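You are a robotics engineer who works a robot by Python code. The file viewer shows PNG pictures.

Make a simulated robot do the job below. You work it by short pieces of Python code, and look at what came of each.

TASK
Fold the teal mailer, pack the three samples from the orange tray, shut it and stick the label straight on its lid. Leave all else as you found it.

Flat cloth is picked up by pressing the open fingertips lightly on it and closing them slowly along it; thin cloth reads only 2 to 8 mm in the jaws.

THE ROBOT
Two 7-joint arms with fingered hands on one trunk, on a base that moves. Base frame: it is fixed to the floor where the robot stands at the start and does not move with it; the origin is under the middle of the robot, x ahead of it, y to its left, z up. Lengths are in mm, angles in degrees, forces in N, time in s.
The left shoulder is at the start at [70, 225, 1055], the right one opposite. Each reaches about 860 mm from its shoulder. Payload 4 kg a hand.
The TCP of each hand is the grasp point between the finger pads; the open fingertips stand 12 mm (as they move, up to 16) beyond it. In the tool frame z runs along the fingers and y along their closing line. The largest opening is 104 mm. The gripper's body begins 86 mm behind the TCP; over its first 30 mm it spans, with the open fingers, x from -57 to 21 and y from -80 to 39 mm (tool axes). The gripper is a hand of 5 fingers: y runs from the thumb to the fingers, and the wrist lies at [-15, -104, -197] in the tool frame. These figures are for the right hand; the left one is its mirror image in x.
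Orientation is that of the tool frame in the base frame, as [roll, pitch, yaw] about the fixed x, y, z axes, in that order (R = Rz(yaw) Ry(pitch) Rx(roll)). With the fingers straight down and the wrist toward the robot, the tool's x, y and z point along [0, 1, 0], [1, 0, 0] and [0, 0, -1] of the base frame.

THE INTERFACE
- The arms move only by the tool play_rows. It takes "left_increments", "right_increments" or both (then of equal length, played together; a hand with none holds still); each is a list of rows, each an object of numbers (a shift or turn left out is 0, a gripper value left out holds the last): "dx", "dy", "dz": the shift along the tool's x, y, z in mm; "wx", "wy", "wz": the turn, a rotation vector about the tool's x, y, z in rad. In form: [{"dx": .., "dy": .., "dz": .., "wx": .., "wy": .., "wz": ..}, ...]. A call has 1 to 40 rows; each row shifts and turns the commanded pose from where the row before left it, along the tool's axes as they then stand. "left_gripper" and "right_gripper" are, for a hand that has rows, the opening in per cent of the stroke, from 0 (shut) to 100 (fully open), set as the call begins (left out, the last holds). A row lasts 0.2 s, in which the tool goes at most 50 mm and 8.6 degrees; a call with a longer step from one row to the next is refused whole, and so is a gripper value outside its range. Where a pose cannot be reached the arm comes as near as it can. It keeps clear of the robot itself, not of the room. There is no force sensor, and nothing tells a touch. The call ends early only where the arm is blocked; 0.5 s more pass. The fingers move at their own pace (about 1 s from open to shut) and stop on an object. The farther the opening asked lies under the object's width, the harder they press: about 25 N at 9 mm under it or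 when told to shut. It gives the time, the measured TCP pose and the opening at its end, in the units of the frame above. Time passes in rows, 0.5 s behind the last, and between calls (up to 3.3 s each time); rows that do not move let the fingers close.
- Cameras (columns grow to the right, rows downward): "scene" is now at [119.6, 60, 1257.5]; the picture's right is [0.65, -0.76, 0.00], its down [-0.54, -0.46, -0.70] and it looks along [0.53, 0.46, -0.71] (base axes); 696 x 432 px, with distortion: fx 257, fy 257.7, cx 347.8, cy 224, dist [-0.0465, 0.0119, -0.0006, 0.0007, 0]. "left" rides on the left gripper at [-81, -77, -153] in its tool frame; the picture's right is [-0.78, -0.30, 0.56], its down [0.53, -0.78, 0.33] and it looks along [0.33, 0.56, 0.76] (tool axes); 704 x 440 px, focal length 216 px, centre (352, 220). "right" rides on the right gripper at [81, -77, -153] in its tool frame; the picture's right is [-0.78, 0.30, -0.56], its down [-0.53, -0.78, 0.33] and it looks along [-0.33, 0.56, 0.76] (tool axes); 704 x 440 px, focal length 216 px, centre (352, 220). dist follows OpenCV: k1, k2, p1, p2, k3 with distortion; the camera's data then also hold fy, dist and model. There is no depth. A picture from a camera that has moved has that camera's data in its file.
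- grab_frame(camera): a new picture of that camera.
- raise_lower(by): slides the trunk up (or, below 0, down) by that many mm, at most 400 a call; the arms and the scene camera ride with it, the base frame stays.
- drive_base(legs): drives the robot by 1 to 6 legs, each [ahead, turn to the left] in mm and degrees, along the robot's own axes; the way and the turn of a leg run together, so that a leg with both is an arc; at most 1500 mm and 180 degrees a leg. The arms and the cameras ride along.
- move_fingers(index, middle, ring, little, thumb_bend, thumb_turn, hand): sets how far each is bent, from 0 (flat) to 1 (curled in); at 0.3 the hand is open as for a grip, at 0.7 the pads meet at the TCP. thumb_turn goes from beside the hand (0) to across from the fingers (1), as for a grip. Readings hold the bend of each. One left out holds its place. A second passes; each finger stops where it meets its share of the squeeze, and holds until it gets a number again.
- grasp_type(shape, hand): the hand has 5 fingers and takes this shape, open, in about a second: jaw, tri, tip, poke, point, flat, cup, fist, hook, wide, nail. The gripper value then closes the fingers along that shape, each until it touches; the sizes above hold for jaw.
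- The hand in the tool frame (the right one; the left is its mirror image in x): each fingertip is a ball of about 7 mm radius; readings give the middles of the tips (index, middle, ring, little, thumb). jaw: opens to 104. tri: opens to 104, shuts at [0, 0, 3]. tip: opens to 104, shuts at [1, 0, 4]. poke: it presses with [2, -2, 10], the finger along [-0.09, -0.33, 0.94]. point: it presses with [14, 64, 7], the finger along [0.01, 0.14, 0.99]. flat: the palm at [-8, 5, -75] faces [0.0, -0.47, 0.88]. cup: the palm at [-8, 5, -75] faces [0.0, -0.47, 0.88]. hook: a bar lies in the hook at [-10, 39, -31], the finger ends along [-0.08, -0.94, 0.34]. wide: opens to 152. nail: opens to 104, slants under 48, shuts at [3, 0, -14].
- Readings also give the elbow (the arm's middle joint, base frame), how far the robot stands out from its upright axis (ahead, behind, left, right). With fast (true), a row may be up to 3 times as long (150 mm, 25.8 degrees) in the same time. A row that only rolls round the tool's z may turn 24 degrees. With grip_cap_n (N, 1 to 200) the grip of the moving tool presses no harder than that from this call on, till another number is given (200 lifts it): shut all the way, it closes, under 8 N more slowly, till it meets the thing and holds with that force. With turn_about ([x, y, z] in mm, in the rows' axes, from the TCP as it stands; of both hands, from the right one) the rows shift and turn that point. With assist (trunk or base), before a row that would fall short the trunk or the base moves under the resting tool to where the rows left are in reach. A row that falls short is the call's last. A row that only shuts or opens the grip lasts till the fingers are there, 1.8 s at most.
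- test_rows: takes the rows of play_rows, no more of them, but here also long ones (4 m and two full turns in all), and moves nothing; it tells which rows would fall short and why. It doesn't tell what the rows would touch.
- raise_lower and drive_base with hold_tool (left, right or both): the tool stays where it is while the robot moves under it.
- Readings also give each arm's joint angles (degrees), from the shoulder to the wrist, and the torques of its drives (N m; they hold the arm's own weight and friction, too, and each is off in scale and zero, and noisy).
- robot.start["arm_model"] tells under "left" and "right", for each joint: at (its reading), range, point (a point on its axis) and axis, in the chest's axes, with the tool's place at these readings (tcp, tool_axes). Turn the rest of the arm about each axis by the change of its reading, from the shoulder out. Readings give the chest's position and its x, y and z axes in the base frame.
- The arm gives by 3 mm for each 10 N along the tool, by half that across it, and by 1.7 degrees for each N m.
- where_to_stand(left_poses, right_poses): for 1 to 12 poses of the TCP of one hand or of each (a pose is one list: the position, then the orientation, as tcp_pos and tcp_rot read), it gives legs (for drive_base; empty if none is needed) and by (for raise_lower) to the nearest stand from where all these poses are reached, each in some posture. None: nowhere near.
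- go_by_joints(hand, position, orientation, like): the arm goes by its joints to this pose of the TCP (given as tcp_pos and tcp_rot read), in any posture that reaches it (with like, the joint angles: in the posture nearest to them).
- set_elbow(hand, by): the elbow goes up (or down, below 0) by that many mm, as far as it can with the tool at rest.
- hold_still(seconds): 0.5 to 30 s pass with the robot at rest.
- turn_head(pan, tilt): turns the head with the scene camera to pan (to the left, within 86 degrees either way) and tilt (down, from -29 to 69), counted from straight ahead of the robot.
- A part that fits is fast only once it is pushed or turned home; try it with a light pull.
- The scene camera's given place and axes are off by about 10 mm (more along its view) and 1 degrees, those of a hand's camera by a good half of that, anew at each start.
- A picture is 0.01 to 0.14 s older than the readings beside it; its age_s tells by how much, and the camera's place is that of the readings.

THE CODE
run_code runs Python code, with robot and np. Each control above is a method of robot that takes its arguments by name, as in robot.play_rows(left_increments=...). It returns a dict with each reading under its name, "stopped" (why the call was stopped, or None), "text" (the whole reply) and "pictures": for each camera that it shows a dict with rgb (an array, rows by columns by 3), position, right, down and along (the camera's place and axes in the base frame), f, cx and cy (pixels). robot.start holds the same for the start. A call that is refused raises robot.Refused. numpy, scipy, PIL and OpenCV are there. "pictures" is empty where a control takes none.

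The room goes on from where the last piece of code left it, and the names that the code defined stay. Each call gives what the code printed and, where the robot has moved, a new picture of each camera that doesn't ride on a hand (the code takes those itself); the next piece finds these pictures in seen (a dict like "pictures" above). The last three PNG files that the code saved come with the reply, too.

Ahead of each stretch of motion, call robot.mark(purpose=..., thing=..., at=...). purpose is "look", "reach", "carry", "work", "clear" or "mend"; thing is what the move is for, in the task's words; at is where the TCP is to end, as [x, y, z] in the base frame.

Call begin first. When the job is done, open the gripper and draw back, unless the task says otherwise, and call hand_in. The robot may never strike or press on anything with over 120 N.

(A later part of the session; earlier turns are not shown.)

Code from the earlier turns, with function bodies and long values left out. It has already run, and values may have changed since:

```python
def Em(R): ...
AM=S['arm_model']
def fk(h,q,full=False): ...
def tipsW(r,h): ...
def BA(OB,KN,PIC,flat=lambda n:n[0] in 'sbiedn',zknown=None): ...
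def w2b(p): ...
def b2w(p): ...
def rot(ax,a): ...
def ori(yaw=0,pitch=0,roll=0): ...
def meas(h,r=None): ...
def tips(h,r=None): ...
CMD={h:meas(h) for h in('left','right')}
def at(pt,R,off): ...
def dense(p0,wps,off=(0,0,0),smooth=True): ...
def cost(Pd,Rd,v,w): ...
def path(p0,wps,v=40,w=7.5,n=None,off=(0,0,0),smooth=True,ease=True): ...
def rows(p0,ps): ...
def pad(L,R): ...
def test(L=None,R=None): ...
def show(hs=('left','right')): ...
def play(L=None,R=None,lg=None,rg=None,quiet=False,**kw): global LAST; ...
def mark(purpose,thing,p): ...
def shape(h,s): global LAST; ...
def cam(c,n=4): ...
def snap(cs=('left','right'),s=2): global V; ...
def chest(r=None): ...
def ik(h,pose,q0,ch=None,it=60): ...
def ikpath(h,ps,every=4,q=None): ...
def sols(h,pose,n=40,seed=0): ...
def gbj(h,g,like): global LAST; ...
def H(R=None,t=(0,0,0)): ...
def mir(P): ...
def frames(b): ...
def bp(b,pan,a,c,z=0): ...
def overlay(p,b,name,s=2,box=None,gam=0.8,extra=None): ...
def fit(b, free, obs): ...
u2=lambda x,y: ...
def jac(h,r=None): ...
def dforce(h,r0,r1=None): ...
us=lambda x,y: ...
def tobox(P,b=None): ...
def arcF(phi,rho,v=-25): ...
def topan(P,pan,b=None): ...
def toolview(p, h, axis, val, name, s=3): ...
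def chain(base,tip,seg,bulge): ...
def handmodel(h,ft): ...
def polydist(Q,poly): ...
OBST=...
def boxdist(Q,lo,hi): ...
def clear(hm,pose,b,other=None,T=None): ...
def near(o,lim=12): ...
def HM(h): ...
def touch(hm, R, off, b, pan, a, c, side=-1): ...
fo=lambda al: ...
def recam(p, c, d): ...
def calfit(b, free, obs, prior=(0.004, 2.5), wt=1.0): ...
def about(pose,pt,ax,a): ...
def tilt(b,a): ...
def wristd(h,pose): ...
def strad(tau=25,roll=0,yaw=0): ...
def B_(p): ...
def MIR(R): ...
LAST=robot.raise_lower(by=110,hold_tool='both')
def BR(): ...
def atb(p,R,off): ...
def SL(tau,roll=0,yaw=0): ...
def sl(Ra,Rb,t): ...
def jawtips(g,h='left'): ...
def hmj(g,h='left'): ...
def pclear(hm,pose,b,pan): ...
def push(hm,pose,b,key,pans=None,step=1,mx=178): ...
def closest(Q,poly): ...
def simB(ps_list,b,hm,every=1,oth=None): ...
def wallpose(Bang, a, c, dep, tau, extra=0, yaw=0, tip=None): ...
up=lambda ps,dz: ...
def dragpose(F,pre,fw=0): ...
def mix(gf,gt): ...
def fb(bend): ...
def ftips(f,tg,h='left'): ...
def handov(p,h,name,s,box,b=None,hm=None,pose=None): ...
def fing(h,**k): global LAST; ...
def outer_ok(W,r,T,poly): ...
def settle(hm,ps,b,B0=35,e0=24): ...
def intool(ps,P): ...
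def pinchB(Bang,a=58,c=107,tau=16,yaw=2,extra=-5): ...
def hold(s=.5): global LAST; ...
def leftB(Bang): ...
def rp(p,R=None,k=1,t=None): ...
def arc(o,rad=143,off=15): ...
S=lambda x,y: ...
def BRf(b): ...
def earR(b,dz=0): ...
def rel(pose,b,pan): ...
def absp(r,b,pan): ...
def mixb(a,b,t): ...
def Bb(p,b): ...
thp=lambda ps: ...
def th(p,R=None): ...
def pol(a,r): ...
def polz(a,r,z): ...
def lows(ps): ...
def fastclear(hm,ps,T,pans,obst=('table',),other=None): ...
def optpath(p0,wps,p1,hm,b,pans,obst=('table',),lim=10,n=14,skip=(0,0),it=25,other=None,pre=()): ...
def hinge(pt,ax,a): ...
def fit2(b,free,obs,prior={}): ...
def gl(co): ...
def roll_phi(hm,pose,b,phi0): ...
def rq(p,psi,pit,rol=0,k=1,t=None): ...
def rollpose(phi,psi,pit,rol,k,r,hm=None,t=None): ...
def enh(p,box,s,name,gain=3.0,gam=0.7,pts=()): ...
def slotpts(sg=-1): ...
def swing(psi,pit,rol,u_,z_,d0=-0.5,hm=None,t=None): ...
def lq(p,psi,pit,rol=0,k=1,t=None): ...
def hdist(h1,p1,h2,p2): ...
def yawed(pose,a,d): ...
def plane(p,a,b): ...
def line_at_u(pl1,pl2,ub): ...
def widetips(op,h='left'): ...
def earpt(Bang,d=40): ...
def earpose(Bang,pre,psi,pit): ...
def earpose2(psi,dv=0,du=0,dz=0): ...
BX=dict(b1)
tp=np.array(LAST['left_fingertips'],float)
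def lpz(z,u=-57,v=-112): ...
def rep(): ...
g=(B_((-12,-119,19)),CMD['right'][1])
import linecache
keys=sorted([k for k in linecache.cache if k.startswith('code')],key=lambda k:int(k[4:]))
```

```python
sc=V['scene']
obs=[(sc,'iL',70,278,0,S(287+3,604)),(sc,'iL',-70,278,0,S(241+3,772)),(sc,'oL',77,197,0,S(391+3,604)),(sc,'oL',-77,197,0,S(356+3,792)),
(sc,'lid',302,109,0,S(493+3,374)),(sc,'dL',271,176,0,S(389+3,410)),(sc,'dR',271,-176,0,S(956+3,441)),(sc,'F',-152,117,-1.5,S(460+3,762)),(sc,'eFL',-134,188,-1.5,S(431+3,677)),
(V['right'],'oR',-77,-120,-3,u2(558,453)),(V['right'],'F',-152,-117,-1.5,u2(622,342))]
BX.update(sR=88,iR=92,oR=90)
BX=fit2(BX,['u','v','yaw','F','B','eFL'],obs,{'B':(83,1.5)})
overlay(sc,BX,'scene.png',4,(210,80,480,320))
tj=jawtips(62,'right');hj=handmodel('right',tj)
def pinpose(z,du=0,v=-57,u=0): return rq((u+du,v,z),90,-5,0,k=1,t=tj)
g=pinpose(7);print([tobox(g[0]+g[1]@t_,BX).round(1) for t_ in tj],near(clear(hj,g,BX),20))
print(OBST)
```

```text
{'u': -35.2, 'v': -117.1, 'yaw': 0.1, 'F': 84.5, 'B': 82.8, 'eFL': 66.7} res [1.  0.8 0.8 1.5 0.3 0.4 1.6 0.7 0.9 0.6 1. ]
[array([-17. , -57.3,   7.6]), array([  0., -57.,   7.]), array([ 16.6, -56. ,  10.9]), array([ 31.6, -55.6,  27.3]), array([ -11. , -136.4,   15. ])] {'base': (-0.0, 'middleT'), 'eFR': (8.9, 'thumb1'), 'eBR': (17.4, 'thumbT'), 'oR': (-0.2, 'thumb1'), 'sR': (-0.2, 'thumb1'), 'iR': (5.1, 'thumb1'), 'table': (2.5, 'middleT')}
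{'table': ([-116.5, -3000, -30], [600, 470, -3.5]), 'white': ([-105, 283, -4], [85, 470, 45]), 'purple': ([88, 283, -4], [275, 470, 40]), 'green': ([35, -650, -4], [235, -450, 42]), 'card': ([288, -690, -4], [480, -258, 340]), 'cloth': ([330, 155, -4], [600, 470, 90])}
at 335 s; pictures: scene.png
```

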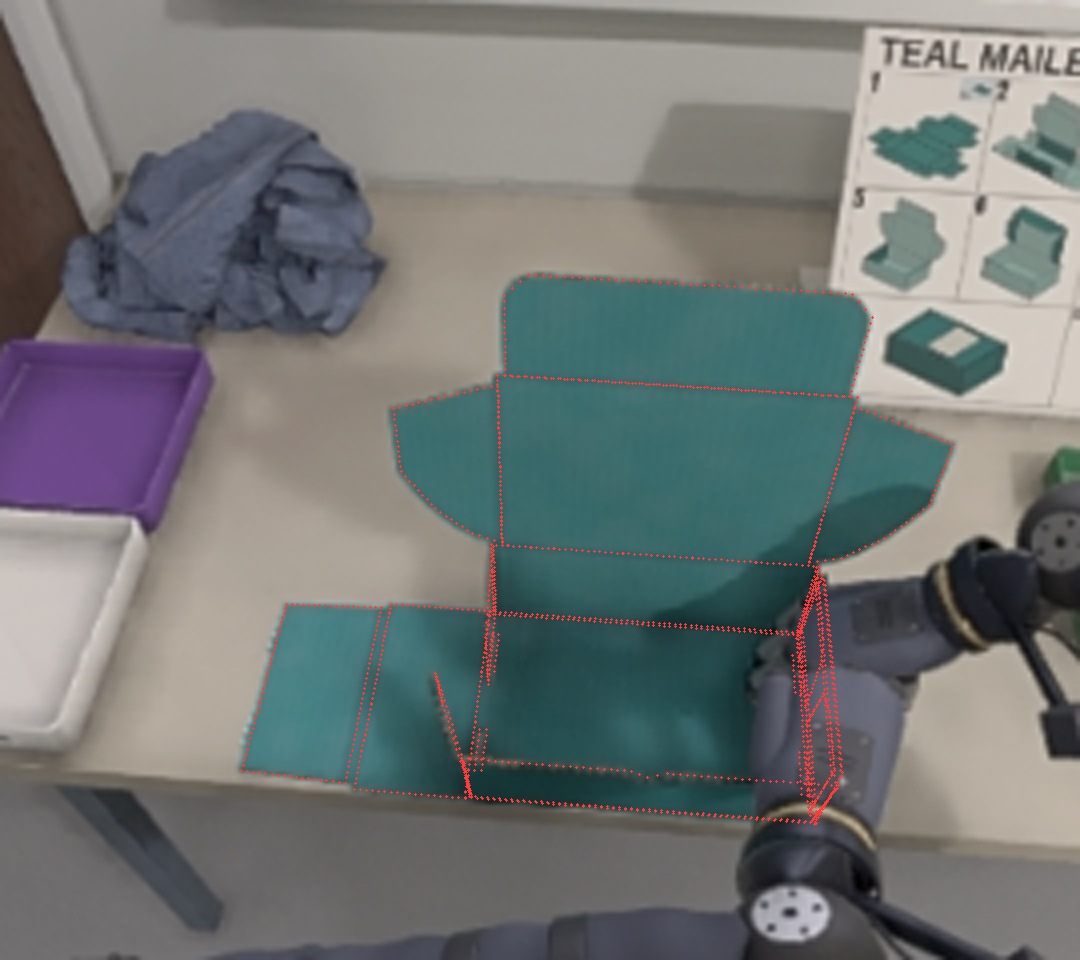

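```python
BX.update(F=85.5)
BP=dict(BX,u=BX['u']-38,eFL=90,eBL=92)
tJ=jawtips(70,'left');hJ=handmodel('left',tJ)
def flap_pose(b,th,sg,psi,pit,rol,a,r,t=None,hm=None,k=1):
    t=tJ if t is None else t;hm=hJ if hm is None else hm
    bb=dict(b,oL=th,sL=sg*.53,iL=sg*.47)
    R=rot('z',b['yaw'])@ori(psi,pit,rol)
    pose,who,Q=touch(hm,R,t[k],bb,'iL',a,204+r)
    return pose,bb,who,Q
gp=pinpose(7);gp=(gp[0]+[-38,-6,0],gp[1]);hRp=(hj,gp)
plan=[(0,0,-18,66,0,-60,42),(10,6,-24,64,0,-58,42),(22,14,-38,58,0,-52,44),(36,24,-56,46,0,-44,46),(52,34,-74,32,0,-34,48),(70,46,-86,18,0,-28,50),(85,58,-90,8,0,-26,52),(88,80,-90,3,0,-26,54),(88,105,-90,0,0,-26,55),(88,128,-90,0,0,-26,55)]
WS=[]
for pl in plan:
    pose,bb,who,Q=flap_pose(BP,*pl);WS.append(pose)
    print(pl[:2],tobox(pose[0]+pose[1]@tJ[1],BP).round(),'th',tobox(pose[0]+pose[1]@tJ[4],BP).round(),who,Q,round(wristd('left',pose)),{k:v for k,v in clear(hJ,pose,bb,hRp).items() if v[0]<12 and k not in('iL',)})
q=ikpath('left',path(WS[0],WS[1:],v=25),every=3,q=[10,20,-30,80,-20,-30,30])
```

```text
(0, 0) [-60. 246. -31.] th [ -98.  247. -111.] ring2 [-77. 270.  -9.] 566 {'table': (8.2, 'ringT')}
(10, 6) [-58. 251.  -2.] th [-99. 257. -81.] middle2 [-75. 260. -10.] 535 {'table': (4.8, 'ringT')}
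(22, 14) [-52. 248.  36.] th [-96. 269. -39.] middle2 [-72. 280. -11.] 495 {}
(36, 24) [-44. 226.  80.] th [-88. 271.  17.] index2 [-63. 261. -11.] 446 {}
(52, 34) [-34. 186. 113.] th [-65. 255.  67.] indexT [-51. 252. -10.] 420 {}
(70, 46) [-28. 132. 127.] th [-45. 215. 100.] indexT [-45. 255. -10.] 407 {}
(85, 58) [-26.  87. 119.] th [-37. 174. 108.] middleT [-26. 256.  -9.] 403 {}
(88, 80) [-26.  67. 100.] th [-37. 155.  97.] middleT [-26. 258. -10.] 407 {}
(88, 105) [-26.  62.  75.] th [-37. 150.  76.] middleT [-26. 259. -10.] 417 {}
(88, 128) [-26.  67.  52.] th [-37. 155.  53.] middleT [-26. 259. -10.] 427 {}
0 [-22.   3.   9.  68. -30.  64.  28.] 0.0 elbow [-567.  164.  157.]
3 [-26.  22.   0.  87. -35.  52.  48.] 0.0 elbow [-579.  270.  187.]
6 [-20.  44. -11. 100. -42.  43.  69.] 0.0 elbow [-529.  373.  239.]
9 [  4.  59. -32. 105. -55.  43.  92.] 0.0 elbow [-436.  424.  291.]
12 [ 33.  53. -54. 109. -81.  53. 122.] 0.0 elbow [-339.  404.  301.]
15 [  44.   40.  -65.  107. -102.   60.  142.] 0.0 elbow [-276.  351.  285.]
17 [  41.   39.  -66.  104. -104.   59.  139.] 0.0 elbow [-283.  345.  273.]
at 335 s; pictures: none, as the robot has not moved
```

```python
print(np.array(AM['left']['range']).round().tolist())
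def earfinger(e,z,b,rad=52,psi=-10,pit=12):
    d=np.array([np.sin(np.radians(e)),np.cos(np.radians(e))]);n=np.array([-d[1],d[0]])
    c=np.array([-76.5-(z+1.5)/np.tan(np.radians(b['F'])),117])+rad*d+8.5*n
    R=rot('z',b['yaw'])@ori(psi,pit);p=(frames(b)['base']@[c[0],c[1],z,1])[:3]
    return (p-R@tp[0],R)
hp=handmodel('left',tp)
EW=[earfinger(52,95,BP),earfinger(54,56,BP),earfinger(70,52,BP),earfinger(95,52,BP),earfinger(125,52,BP),earfinger(155,52,BP)]
for p,e_ in zip(EW,[67,67,70,95,125,155]): print(tobox(p[0],BP).round(),{k:v for k,v in clear(hp,p,dict(BP,eFL=e_),hRp).items() if v[0]<14})
pre=(WS[0][0]+[-45,10,0],WS[0][1])
full=path(CMD['left'],[up(CMD['left'],25)]+EW+[earfinger(100,90,BP),(pre[0]+[10,-30,90],sl(EW[0][1],pre[1],.7)),pre]+WS,v=45)
q=ikpath('left',full,every=4)
st=int(np.ceil(len(full)/40));print(robot.test_rows(left_increments=rows(CMD['left'],full[::-1][::st][::-1]))['text'])
```

```text
[[-66.0, 170.0], [-23.0, 147.0], [-147.0, 147.0], [2.0, 144.0], [-164.0, 164.0], [-115.0, 115.0], [-172.0, 172.0]]
[-48. 158.  98.] {}
[-44. 157.  59.] {'eFL': (8.1, 'index2')}
[-35. 145.  55.] {'eFL': (-3.2, 'index2')}
[-28. 123.  55.] {'F': (9.0, 'thumb2'), 'eFL': (-1.8, 'index2')}
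[-33.  96.  55.] {'F': (4.6, 'thumb2'), 'eFL': (-0.1, 'indexT')}
[-51.  76.  55.] {'F': (-1.5, 'thumb2'), 'eFL': (-0.1, 'indexT')}
0 [ 24.  -1. -76. 101. -35. -78.  65.] 0.0 elbow [-323.  125.  169.]
4 [ 15.  24. -63. 126. -20. -78.  56.] 0.0 elbow [-373.  268.  175.]
8 [ 12.  34. -56. 123. -11. -69.  57.] 0.0 elbow [-395.  319.  195.]
12 [  5.  39. -53. 130. -20. -63.  60.] 0.0 elbow [-430.  344.  206.]
16 [ -21.   49.  -51.  108. -106.  -49.  133.] 0.0 elbow [-535.  386.  254.]
20 [   5.   40.  -80.   67. -117.  -78.  160.] 0.0 elbow [-437.  343.  204.]
24 [  33.   64. -103.   94. -124.  -57.  171.] 0.0 elbow [-381.  436.  331.]
28 [  94.   58. -147.  106. -128.  -41.  172.] 72.9 elbow [-281.  425.  464.]
32 [ 118.   27. -147.  117. -115.  -27.  172.] 172.5 elbow [-192.  293.  596.]
35 [ 108.   12. -147.  108. -102.  -16.  172.] 129.3 elbow [-147.  210.  557.]
left hand would fall short: row 28, 29, 30, 31, 32 (row 28: joint 3, 7 at its end (1 is at the shoulder); short by 16.0 mm and 8.0 degrees; another posture of the arm reaches the last pose; with assist the robot looks for a place from which the rows are in reach)
left fingertips at the last pose, as now bent (base frame): [[473.0, 334.0, 840.0], [482.0, 343.0, 890.0], [496.0, 350.0, 898.0], [507.0, 354.0, 905.0], [467.0, 338.0, 884.0]]
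at 335 s; pictures: scene
```

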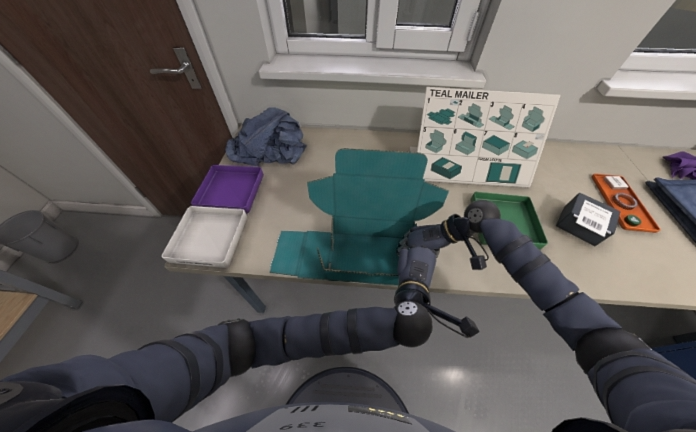

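```python
tj=jawtips(56,'right');hj=handmodel('right',tj)
def pinpose(z,du=0,v=-66,u=0): return rq((u+du,v,z),90,-2,0,k=1,t=tj)
g=pinpose(7);print([tobox(g[0]+g[1]@t_,BX).round(1) for t_ in tj],near(clear(hj,g,BX),20))
Rp=path(CMD['right'],[pinpose(14)],n=3)+path(pinpose(14),[pinpose(-1)],n=3)+[pinpose(-1)]+path(pinpose(-1),[pinpose(-1,-40)],v=9)
hovE=earfinger(52,100,BP,pit=8)
Lp=path(CMD['left'],[up(CMD['left'],22),(B_((-85,-20,122)),sl(CMD['left'][1],hovE[1],.4)),(B_((-88,100,116)),sl(CMD['left'][1],hovE[1],.85)),hovE],n=len(Rp)-2)
Lq,Rq,n_=pad(Lp,Rp)
for a_,b_ in zip(Lq,Rq):
    bb=dict(BX,u=BX['u']+min(0,b_[0][0]-pinpose(-1)[0][0]))
    print(tobox(a_[0],bb).round(),near(clear(hp,a_,bb,(hj,b_)),20))
test(Lp,Rp)
```

```text
[array([-17. , -66.3,   7.6]), array([  0., -66.,   7.]), array([ 16.6, -65.1,  11. ]), array([ 31.6, -65.4,  26.9]), array([ -11. , -139.4,   10.6])] {'base': (-0.0, 'middleT'), 'eFR': (13.4, 'thumbT'), 'eBR': (19.5, 'thumbT'), 'oR': (5.1, 'thumb1'), 'sR': (5.1, 'thumb1'), 'iR': (10.8, 'thumb1'), 'table': (2.5, 'middleT')}
[ -56. -113.  107.] {}
[-66. -91. 118.] {}
[-76. -63. 121.] {}
[-83. -33. 122.] {}
[-86.  -3. 122.] {}
[-87.  27. 121.] {}
[-88.  57. 119.] {}
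[-83.  87. 117.] {}
[-75. 117. 114.] {}
[-66. 146. 106.] {}
[-58. 158. 103.] {}
[-50. 158. 103.] {}
[-47. 158. 103.] {}
13 rows: every row is in reach
left fingertips at the last pose, as now bent (base frame): [[451.0, 376.0, 886.0], [438.0, 386.0, 935.0], [432.0, 401.0, 943.0], [429.0, 413.0, 949.0], [440.0, 371.0, 929.0]]
right fingertips at the last pose, as now bent (base frame): [[547.0, 161.0, 785.0], [564.0, 166.0, 785.0], [580.0, 171.0, 789.0], [593.0, 179.0, 802.0], [567.0, 117.0, 787.0]]
at 335 s; pictures: scene
```

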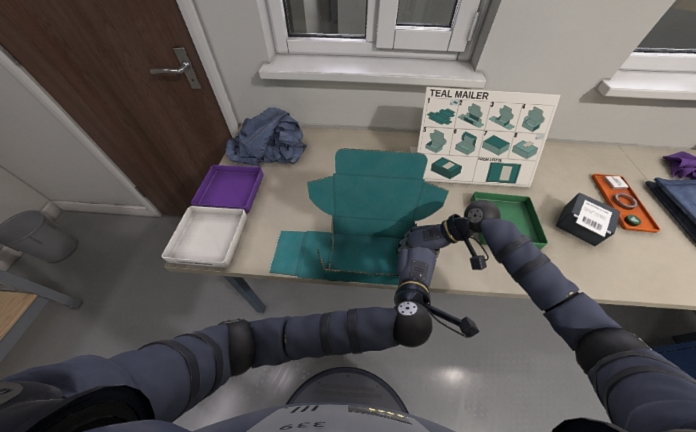

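```python
rR0=LAST
mark('work','teal mailer: pin its floor and draw it forward',pinpose(-1,-40)[0])
play(L=Lp,R=Rp,rg=56)
print([tobox(t_,BX).round(1) for t_ in tips('right')]);dforce('right',rR0)
snap(['left','right'])
overlay(V['scene'],dict(BP,eFL=67),'scene.png',4,(210,80,480,320))
overlay(V['left'],dict(BP,eFL=67),'left.png',2)
```

```text
t 337.6 rows 13 chest z 1255.0
left tcp [-121.9   42.3  101.5] err [ 0.1  1.5 -0.4] rot err [-0.  -0.2 -0.4] open 0.2 poke elbow [-375.  365.  233.]
   tips [[-120.7, 39.8, 99.0], [-130.3, 52.7, 147.0], [-132.0, 69.8, 154.9], [-131.1, 81.3, 161.2], [-132.0, 37.7, 141.0]]
   q [18.8, 42.9, -57.9, 133.6, 0.6, -77.5, 58.7] tau [8.84, 3.79, 3.23, 3.43, -0.84, 0.52, -0.03]
right tcp [ -81.2 -216.7    8.6] err [4.8 2.8 5.3] rot err [ 1.1 -0.6 -0.2] open 59.1 jaw elbow [-329. -489.  222.]
   tips [[-86.9, -179.4, 3.8], [-70.4, -179.7, 4.2], [-54.4, -179.3, 8.0], [-39.0, -177.4, 20.3], [-81.6, -255.0, 5.8]]
   q [22.1, 36.5, -39.5, 94.8, 72.2, -69.8, -60.5] tau [4.49, 5.88, 1.13, 2.01, -0.66, -1.03, 0.0]
[array([-51.8, -62.2,   4.8]), array([-35.3, -62.6,   5.2]), array([-19.3, -62.2,   9. ]), array([ -3.9, -60.3,  21.3]), array([ -46.7, -137.8,    6.8])]
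right dF on hand [ 3.4  1.1 12.5] dtau [-6.08  0.65 -3.94 -2.86 -1.16 -1.46 -0.12]
at 338 s; pictures: scene, right.png, scene.png, left.png
```

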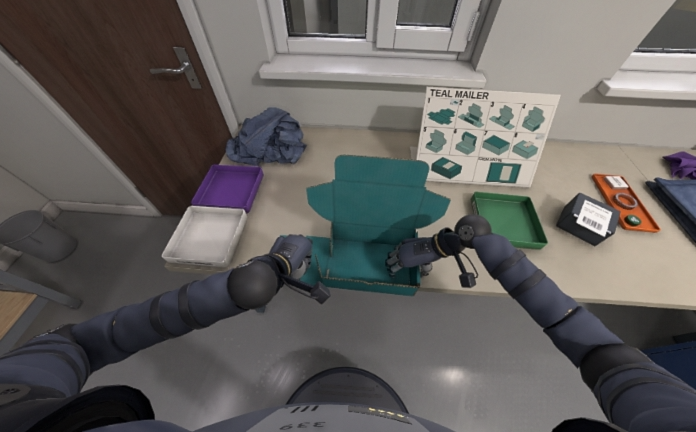

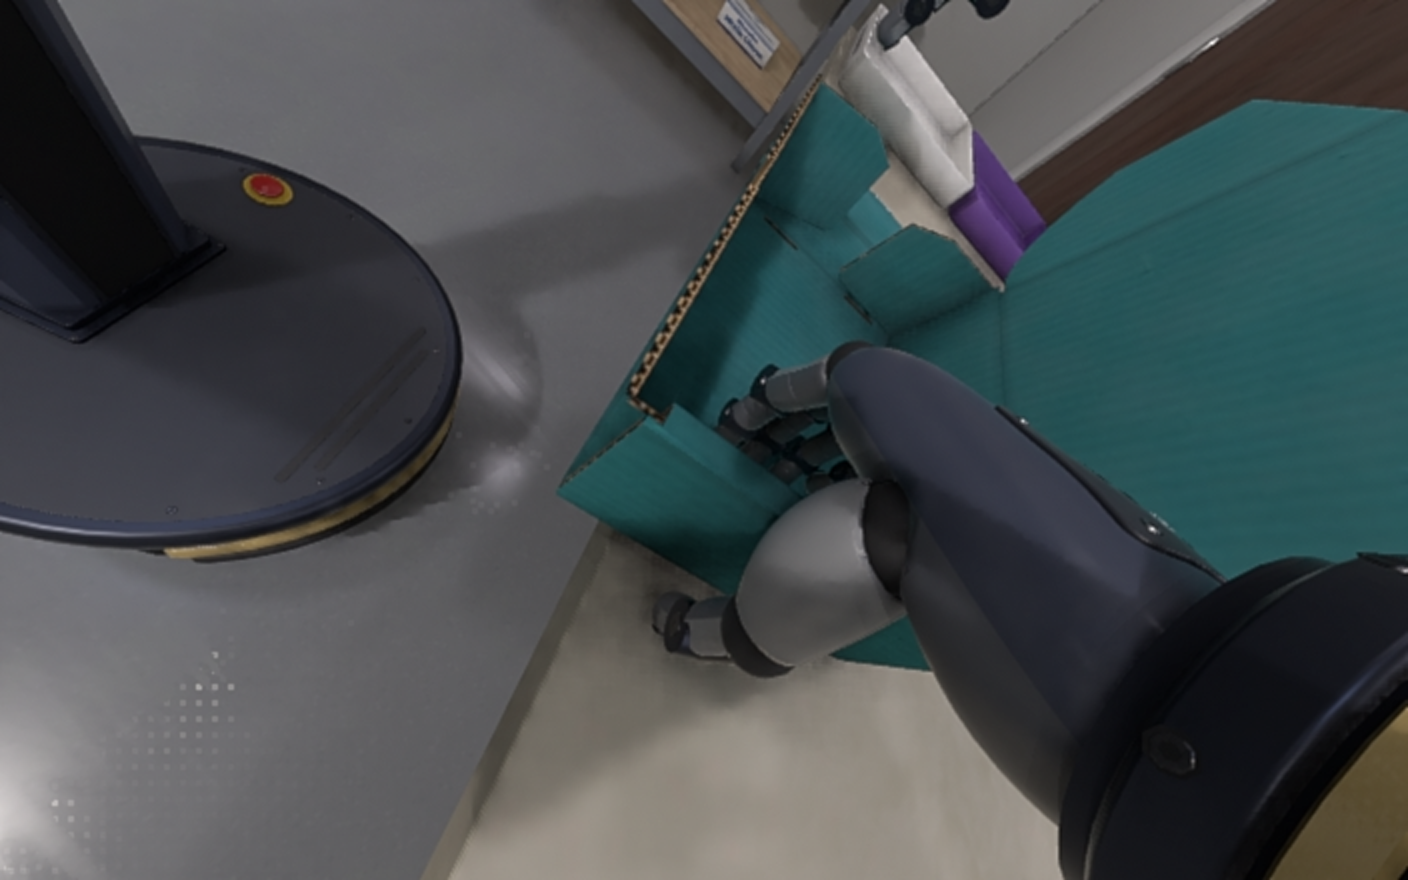

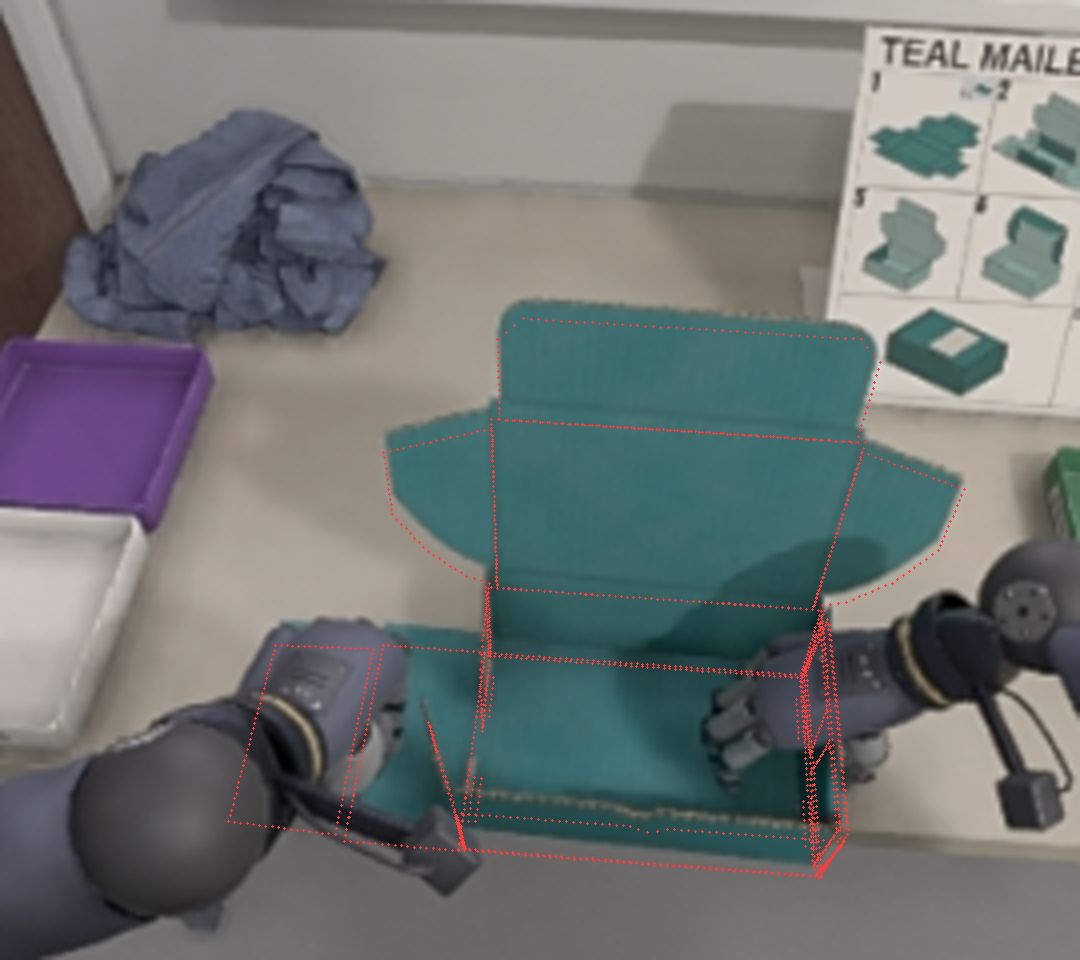

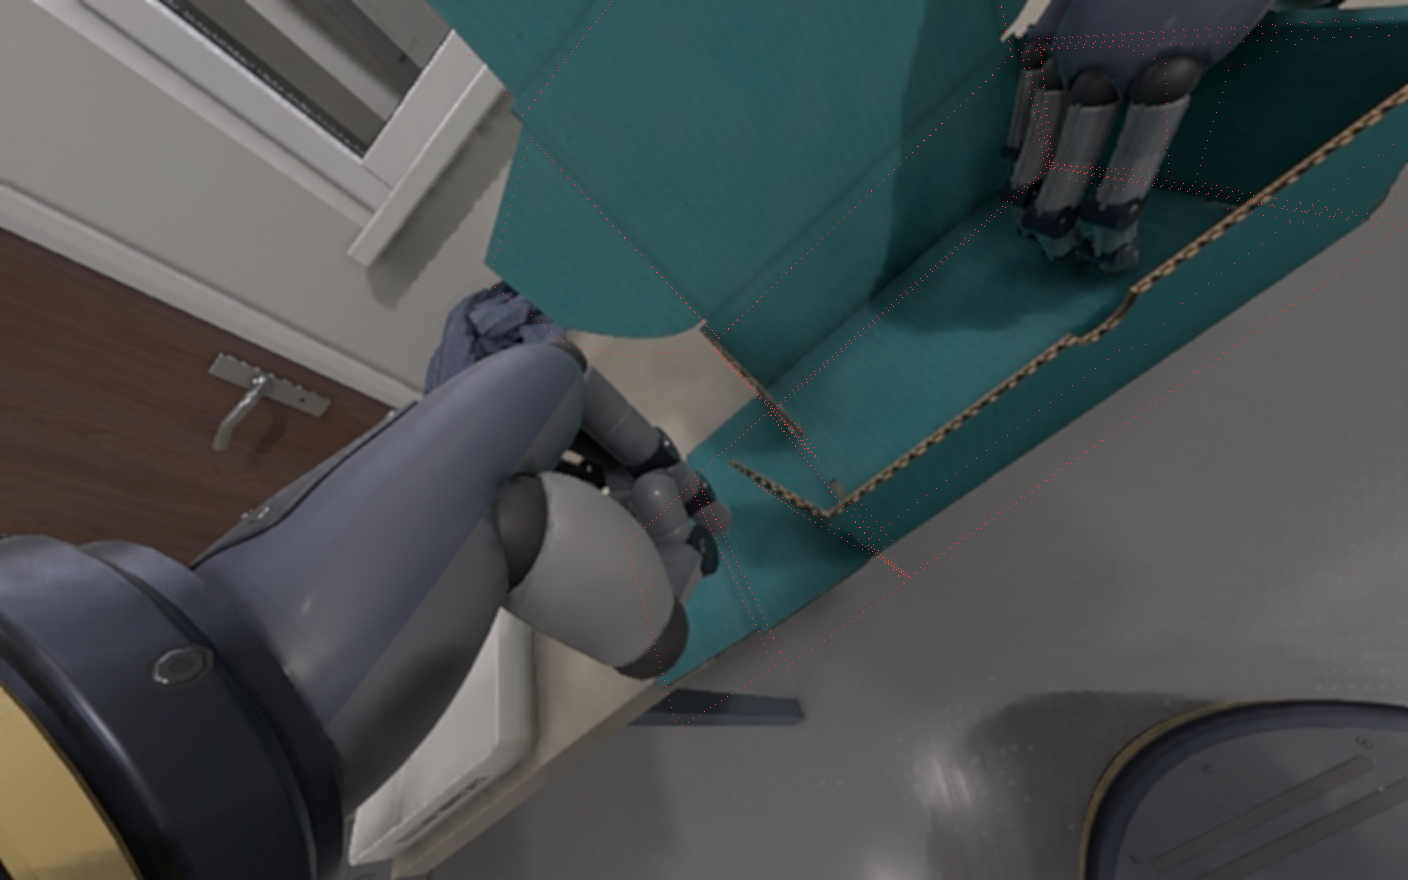

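```python
sc=V['scene'];L_=V['left']
obs=[(sc,'iL',70,278,0,S(283+3,622)),(sc,'oL',77,197,0,S(388+3,625)),(sc,'lid',302,109,0,S(491+3,399)),(sc,'dL',271,176,0,S(385+3,436)),(sc,'dR',271,-176,0,S(962+3,480)),(sc,'base',-78,-121,-2,S(815+3,864)),(sc,'B',153,117,0,S(485+3,568)),
(V['right'],'oR',-77,-120,-3,u2(558,491)),(V['right'],'F',-152,-117,-1.5,u2(631,397)),(V['right'],'F',-152,117,-1.5,u2(825,78)),
(L_,'F',-152,117,-1.5,np.array(u2(828,515))+(0,3)),(L_,'eFL',-134,188,-1.5,np.array(u2(731,463))+(0,3)),(L_,'B',153,117,-1.5,np.array(u2(701,327))+(0,3))]
BX=fit2(dict(BP,eFL=67),['u','v','yaw','F','B','eFL'],obs,{'B':(83,1.5)})
overlay(sc,BX,'scene.png',4,(210,80,480,320))
EW=[earfinger(53,78,BX,pit=8),earfinger(55,57,BX,pit=8),earfinger(70,55,BX,pit=7),earfinger(95,55,BX,pit=6),earfinger(125,55,BX,pit=5),earfinger(156,55,BX,pit=4)]
hRn=(HM('right'),meas('right'))
for p,e_ in zip(EW,[67,67,70,95,125,156]): print(tobox(p[0],BX).round(),{k:v for k,v in clear(hp,p,dict(BX,eFL=e_),hRn).items() if v[0]<14})
print(tobox(CMD['left'][0],BX))
```

```text
{'u': -58.8, 'v': -115.2, 'yaw': -1.8, 'F': 84.9, 'B': 83.7, 'eFL': 64.5} res [1.1 1.1 0.7 1.3 0.6 1.  0.4 1.1 1.9 2.6 0.9 0.9 0.1]
[-47. 157.  81.] {'eFL': (13.2, 'indexT')}
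[-44. 156.  60.] {'eFL': (6.8, 'index2')}
[-35. 145.  58.] {'eFL': (-3.7, 'index2')}
[-29. 123.  58.] {'eFL': (-1.8, 'index2')}
[-34.  96.  58.] {'F': (13.7, 'thumb2'), 'eFL': (-0.1, 'indexT')}
[-52.  75.  58.] {'F': (5.9, 'thumb2'), 'eFL': (-0.1, 'indexT')}
[-68.09330176 153.96537682 102.89961202]
at 338 s; pictures: scene.png
```

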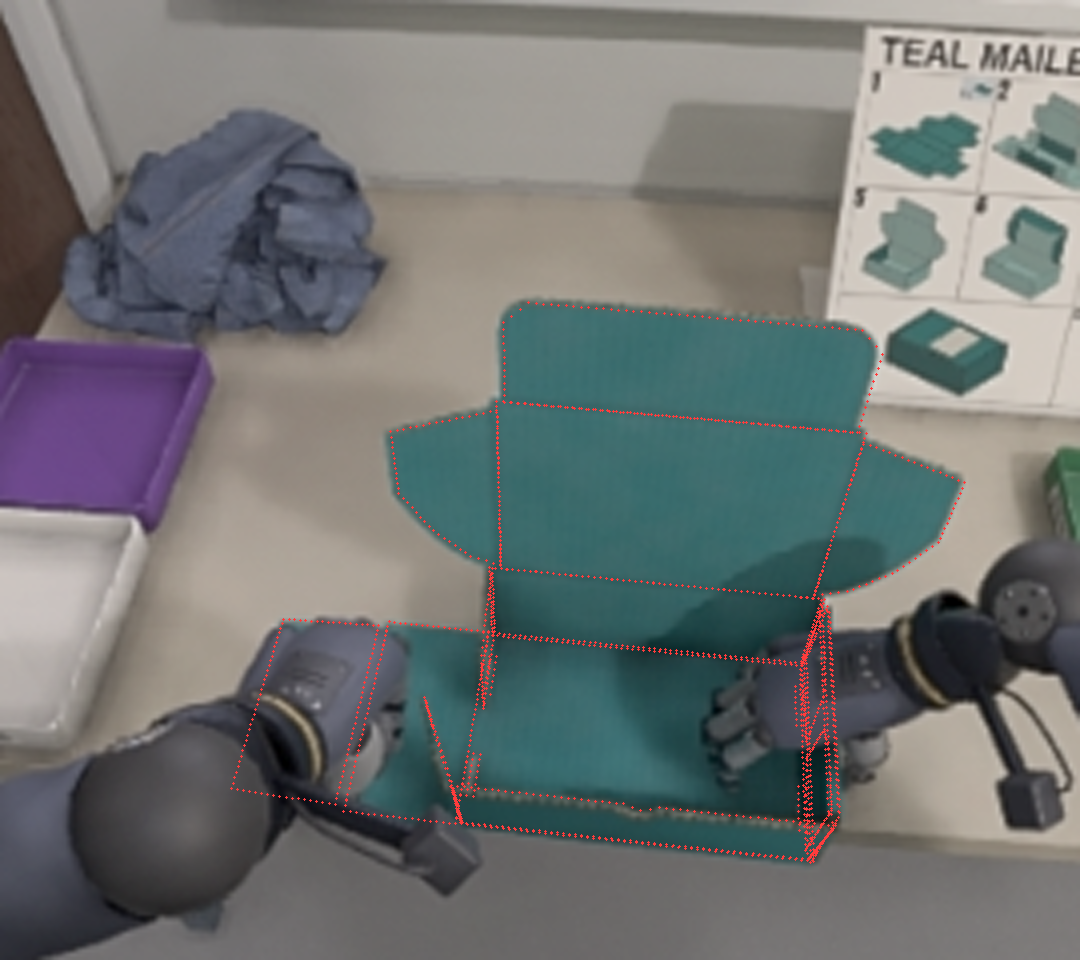

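```python
pinW=B_((-12,-64,0))
def moved(b,du,dyaw):
    c=np.array([b['u'],b['v'],0]);c2=pinW+rot('z',dyaw)@(c-pinW)+[du,0,0];return dict(b,u=c2[0],v=c2[1],yaw=b['yaw']+dyaw)
B2=moved(BX,-14,2.2);print({k:round(B2[k],1) for k in('u','v','yaw')},bp(B2,'iL',-71.5,249).round(1))
EW[-1]=earfinger(152,55,BX,pit=4)
L1=path(CMD['left'],EW,v=16,w=6)
L2=path(EW[-1],[earfinger(156,55,B2,pit=4)],n=3)
ex=earfinger(96,96,B2,pit=8)
L3=path(L2[-1],[earfinger(125,60,B2,pit=5),earfinger(100,74,B2,pit=7),ex],v=22)
gR=about((CMD['right'][0]+[-15,0,0],CMD['right'][1]),pinW+[-15,0,0],[0,0,1.],4)
gR2=(gR[0]+[4,0,0],gR[1])
Rp=[CMD['right']]*len(L1)+path(CMD['right'],[gR],n=3)+[gR]*(len(L3)-1)+[gR2]
test(L1+L2+L3,Rp)
mark('work','teal mailer: front-left ear',L2[-1][0])
play(L=L1+L2+L3,R=Rp)
snap(['left','right'])
overlay(V['scene'],dict(B2,eFL=90),'scene.png',4,(210,80,480,320))
overlay(V['left'],dict(B2,eFL=90),'left.png',2)
```

```text
{'u': np.float64(-75.3), 'v': np.float64(-114.7), 'yaw': 0.4} [-148.5  133.8   -1. ]
18 rows: every row is in reach
left fingertips at the last pose, as now bent (base frame): [[474.0, 348.0, 882.0], [460.0, 358.0, 931.0], [454.0, 373.0, 939.0], [451.0, 385.0, 945.0], [463.0, 343.0, 925.0]]
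right fingertips at the last pose, as now bent (base frame): [[533.0, 170.0, 784.0], [550.0, 175.0, 784.0], [564.0, 181.0, 788.0], [578.0, 189.0, 800.0], [566.0, 101.0, 788.0]]
t 342.4 rows 18 chest z 1255.8
left tcp [-109.5    7.8   99.9] err [-1.   0.4  2. ] rot err [ 0.   0.  -0.4] open 0.2 poke elbow [-353.  326.  211.]
   tips [[-111.6, 5.4, 97.4], [-117.8, 18.1, 145.5], [-119.5, 35.1, 153.4], [-118.6, 46.7, 159.7], [-119.4, 3.0, 139.4]]
   q [21.2, 34.9, -59.3, 129.2, -0.7, -81.2, 57.1] tau [9.37, 1.9, 3.17, 3.66, -0.79, 0.68, -0.03]
right tcp [ -93.3 -217.6    9.6] err [0.9 2.6 6.3] rot err [ 1.  -0.4  0.3] open 58.6 jaw elbow [-331. -489.  223.]
   tips [[-102.0, -183.2, 4.5], [-85.4, -181.4, 4.6], [-69.5, -178.3, 8.9], [-54.2, -175.2, 21.2], [-90.7, -255.9, 6.9]]
   q [22.2, 37.1, -40.3, 95.3, 73.7, -71.5, -63.8] tau [5.87, 5.41, 2.64, 1.48, -1.02, 0.02, -0.03]
at 342 s; pictures: scene, right.png, scene.png, left.png
```

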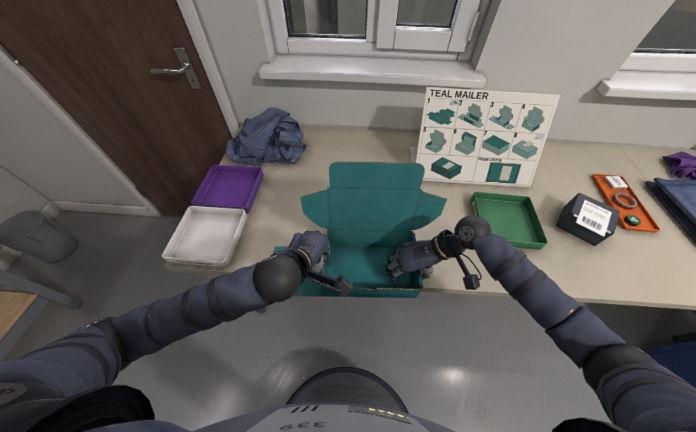

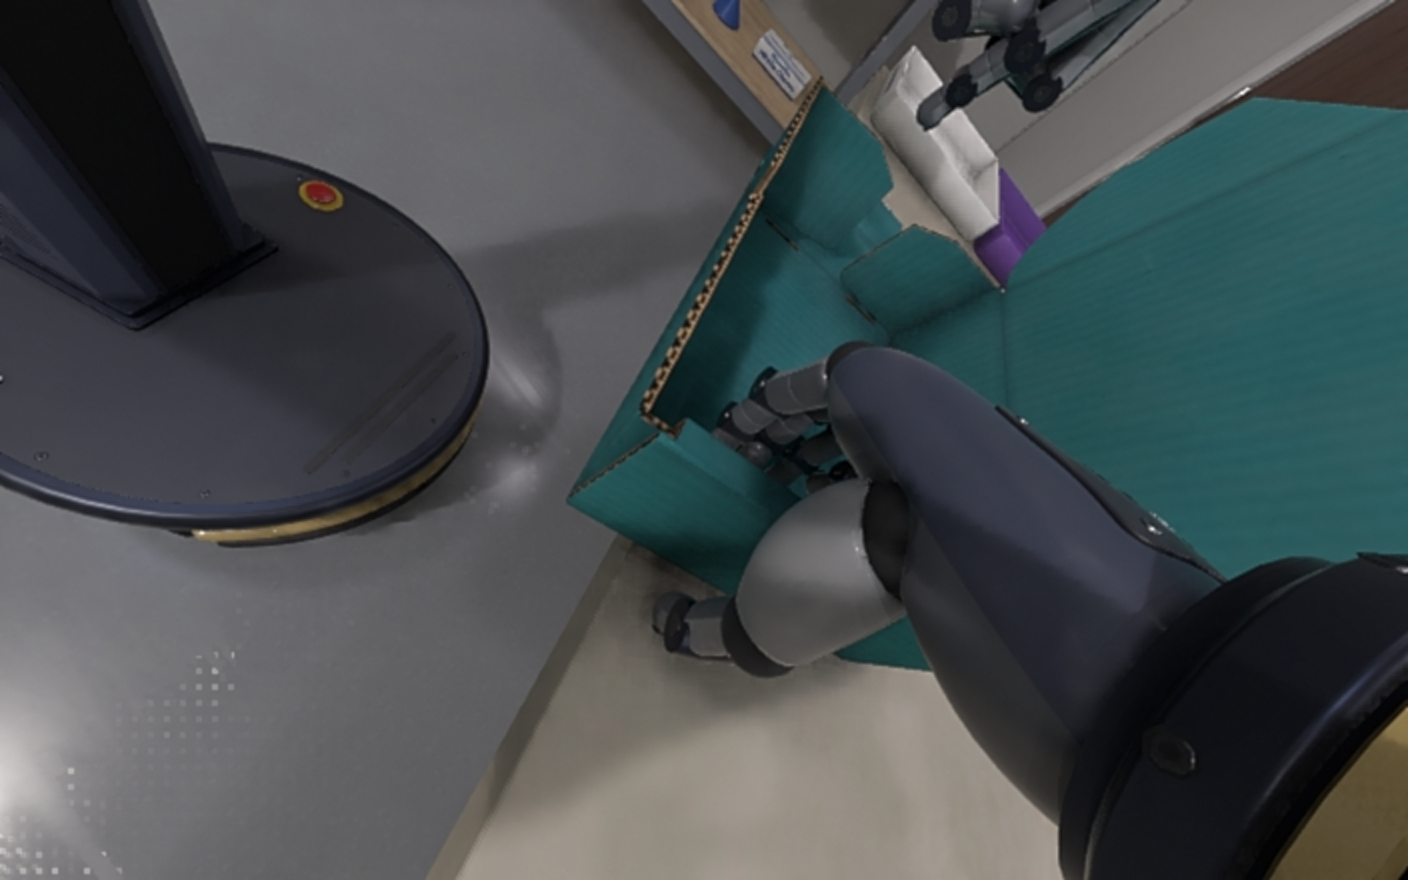

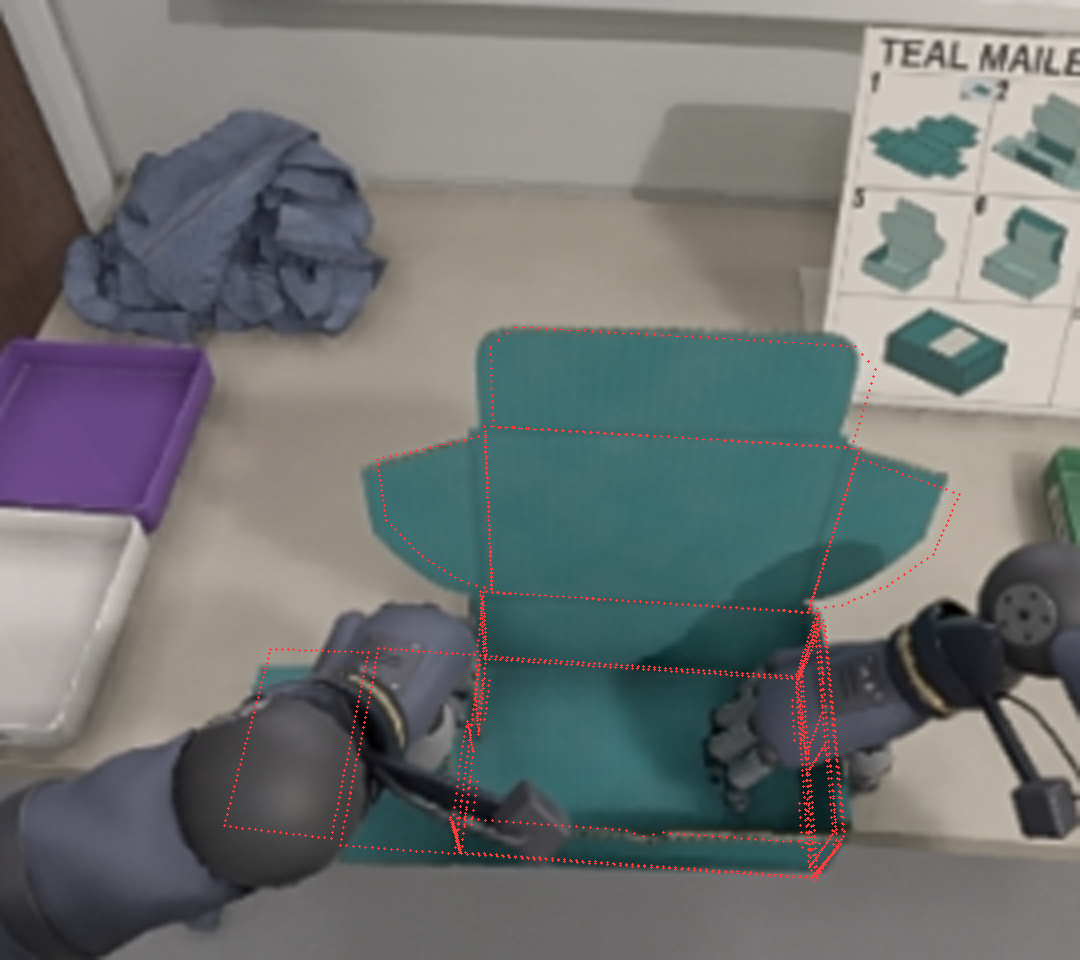

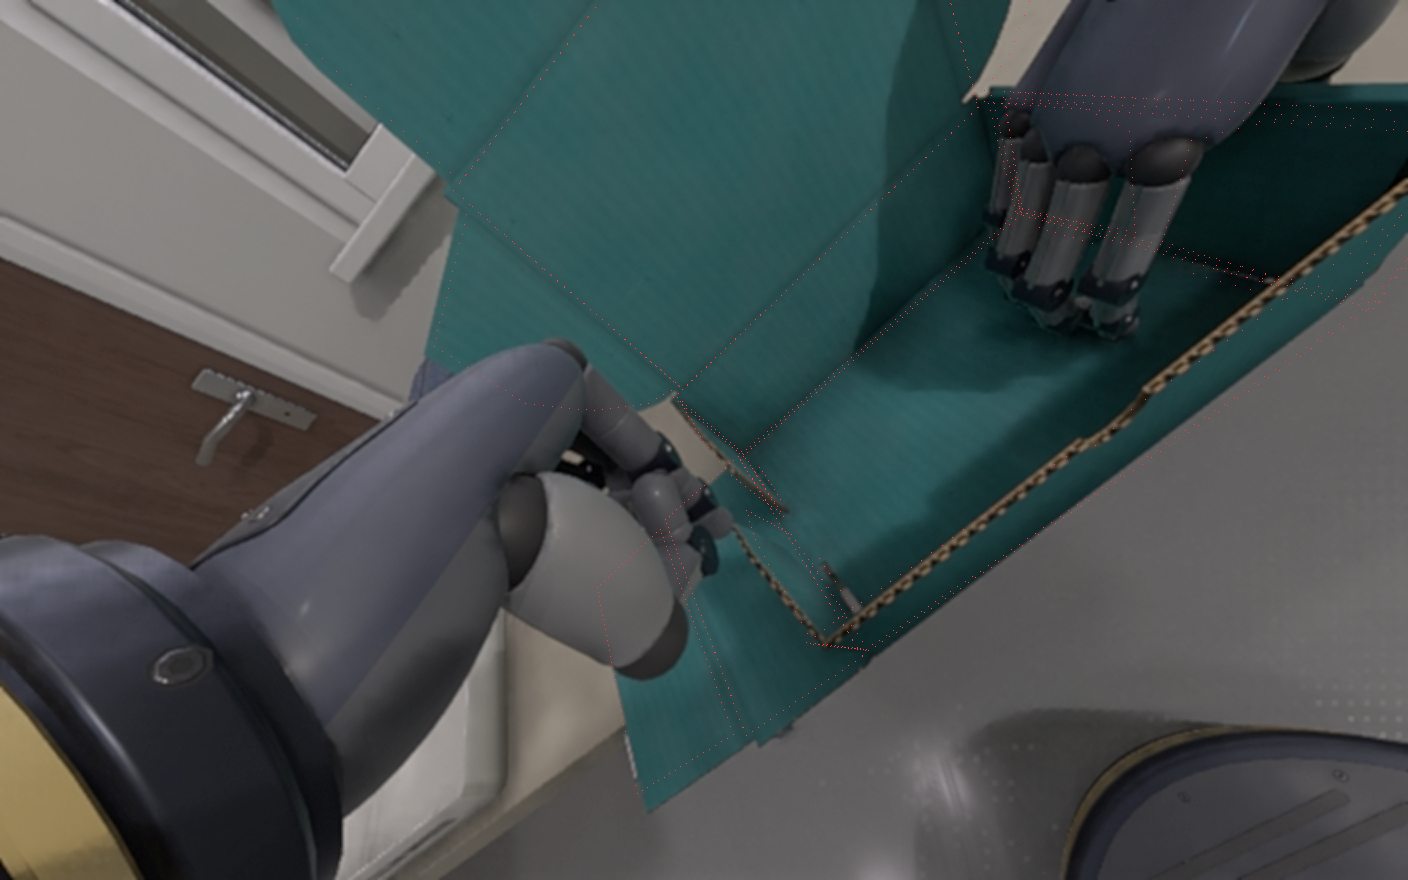

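```python
sc=V['scene'];L_=V['left'];bz=np.array([0,3.])
obs=[(sc,'iL',70,278,0,S(261+3,666)),(sc,'oL',-77,197,0,S(336+3,861)),(sc,'lid',302,109,0,S(471+3,429)),(sc,'dL',271,176,0,S(362+3,468)),(sc,'dR',271,-176,0,S(947+3,475)),(sc,'base',-78,-121,-2,S(818+3,869)),
(V['right'],'oR',-77,-120,-3,u2(568,499)),(V['right'],'F',-152,-117,-1.5,u2(644,410)),(V['right'],'F',-152,117,-1.5,u2(821,77)),
(L_,'F',-152,117,-1.5,u2(825,643)+bz),(L_,'eFL',-134,188,-1.5,u2(735,527)+bz),(L_,'B',153,117,-1.5,u2(673,399)+bz),(L_,'iL',-70,278,0,u2(648,812)+bz),(L_,'oL',-77,197,0,u2(760,745)+bz),(L_,'eBL',134,188,-1.5,u2(745,483)+bz),(L_,'eBL',80,188,-1.5,u2(788,512)+bz)]
BX=fit2(dict(B2,eFL=85),['u','v','yaw','F','B','eFL','eBL'],obs,{'B':(83,1.5)})
BX={k:float(v) for k,v in BX.items()}
overlay(L_,BX,'left.png',3,(250,150,520,430))
print(bp(BX,'iL',-71.5,249),tobox(bp(BX,'eFL',-80,188),BX))
```

```text
{'u': -75.0, 'v': -114.8, 'yaw': 3.3, 'F': 84.7, 'B': 84.5, 'eFL': 81.8, 'eBL': 94.5} res [0.7 1.3 1.7 1.1 2.6 1.1 1.6 0.6 3.6 2.6 0.6 1.  0.4 0.4 5.  1.9]
[-160.7148826   129.67128441   -1.        ] [ -6.63659897 125.64198995   8.49605957]
at 342 s; pictures: left.png
```

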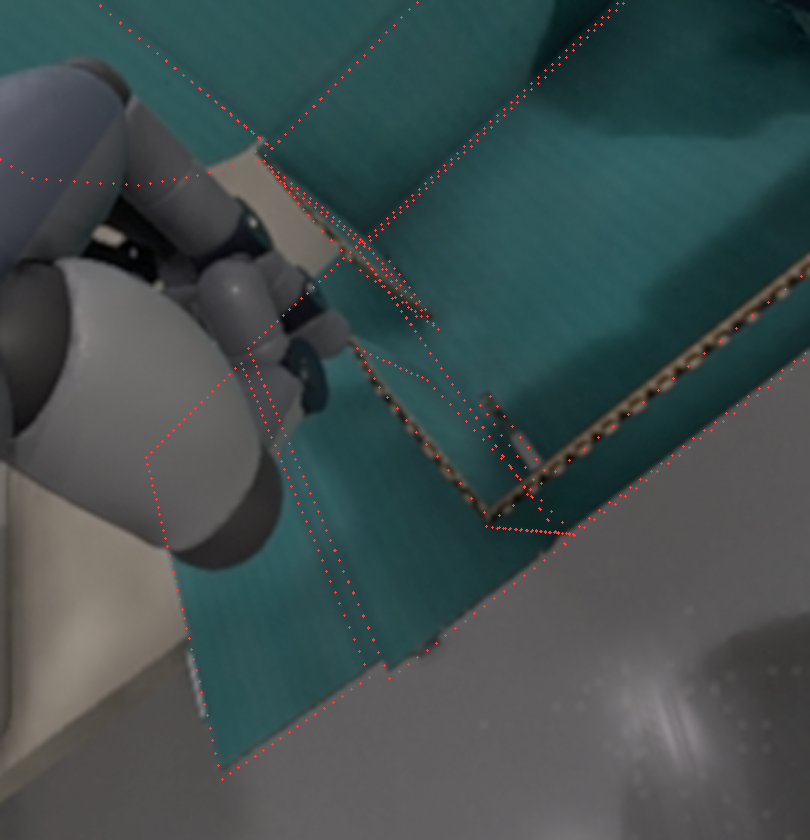

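```python
BX.update(eBL=92,B=83.5)
hRn=(HM('right'),meas('right'))
def mkplan(plan,verbose=True):
    WS=[]
    for pl in plan:
        pose,bb,who,Q=flap_pose(BX,*pl);WS.append(pose)
        if verbose: print(pl[:2],tobox(pose[0]+pose[1]@tJ[1],BX).round(),'th',tobox(pose[0]+pose[1]@tJ[4],BX).round(),who,Q,round(wristd('left',pose)),{k:v for k,v in clear(hJ,pose,bb,hRn).items() if v[0]<12 and k not in('iL',)})
    return WS
tail=[(52,34,-78,32,0,-22,48),(70,46,-88,18,0,-14,50),(85,58,-90,8,0,-8,52),(88,80,-90,3,0,-4,54),(88,105,-90,0,0,-2,55),(88,128,-90,0,0,-1,55)]
planA=[(0,0,-48,56,0,-62,42),(10,6,-51,55,0,-56,42),(22,14,-57,52,0,-46,44),(36,24,-67,43,0,-34,46)]+tail
WS=mkplan(planA)
def tst(WS):
    pre=(WS[0][0]+[-42,12,-4],WS[0][1])
    via=(B_((-95,200,92)),sl(CMD['left'][1],pre[1],.55))
    full=path(CMD['left'],[via,(pre[0]+[-8,5,45],pre[1]),pre]+WS,v=45)
    ikpath('left',full,every=4)
    st=int(np.ceil(len(full)/40));print(robot.test_rows(left_increments=rows(CMD['left'],full[::-1][::st][::-1]))['text'])
tst(WS)
```

```text
(0, 0) [-62. 246. -47.] th [-104.  276. -120.] ring1 [-70. 281. -11.] 568 {}
(10, 6) [-56. 254. -13.] th [-97. 287. -85.] middle1 [-73. 278. -11.] 542 {'table': (10.4, 'littleT')}
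(22, 14) [-46. 248.  36.] th [-85. 288. -33.] middle2 [-56. 278. -11.] 501 {}
(36, 24) [-34. 224.  81.] th [-70. 279.  21.] middle2 [-35. 268. -11.] 454 {}
(52, 34) [-22. 184. 113.] th [-48. 255.  67.] indexT [-39. 252. -10.] 424 {}
(70, 46) [-14. 131. 126.] th [-28. 215. 100.] middleT [-14. 254. -10.] 409 {}
(85, 58) [ -8.  87. 120.] th [-19. 175. 108.] middleT [ -8. 256. -10.] 407 {}
(88, 80) [ -4.  67. 100.] th [-15. 155.  97.] middleT [ -4. 258. -10.] 416 {}
(88, 105) [-2. 62. 75.] th [-13. 150.  76.] middleT [ -2. 259. -10.] 428 {}
(88, 128) [-1. 67. 52.] th [-12. 155.  53.] middleT [ -1. 259.  -9.] 438 {}
0 [ 17.  40. -59. 132.  -4. -74.  59.] 0.0 elbow [-377.  346.  221.]
4 [-20.  63. -41. 130. -66. -25. 105.] 0.0 elbow [-509.  434.  314.]
8 [  12.   55.  -92.   75. -132.  -73.  172.] 0.4 elbow [-427.  407.  269.]
12 [  49.   58. -128.   85. -123.  -67.  172.] 2.4 elbow [-334.  422.  339.]
16 [ 101.   54. -147.  109. -130.  -38.  172.] 117.9 elbow [-267.  412.  494.]
20 [ 117.   17. -147.  114. -105.  -21.  172.] 146.9 elbow [-173.  236.  602.]
22 [ 108.   12. -147.  106. -101.  -16.  172.] 132.7 elbow [-149.  209.  557.]
every row is in reach
left fingertips at the last pose, as now bent (base frame): [[486.0, 343.0, 841.0], [497.0, 349.0, 890.0], [511.0, 358.0, 898.0], [522.0, 363.0, 905.0], [483.0, 344.0, 884.0]]
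at 342 s; pictures: scene
```

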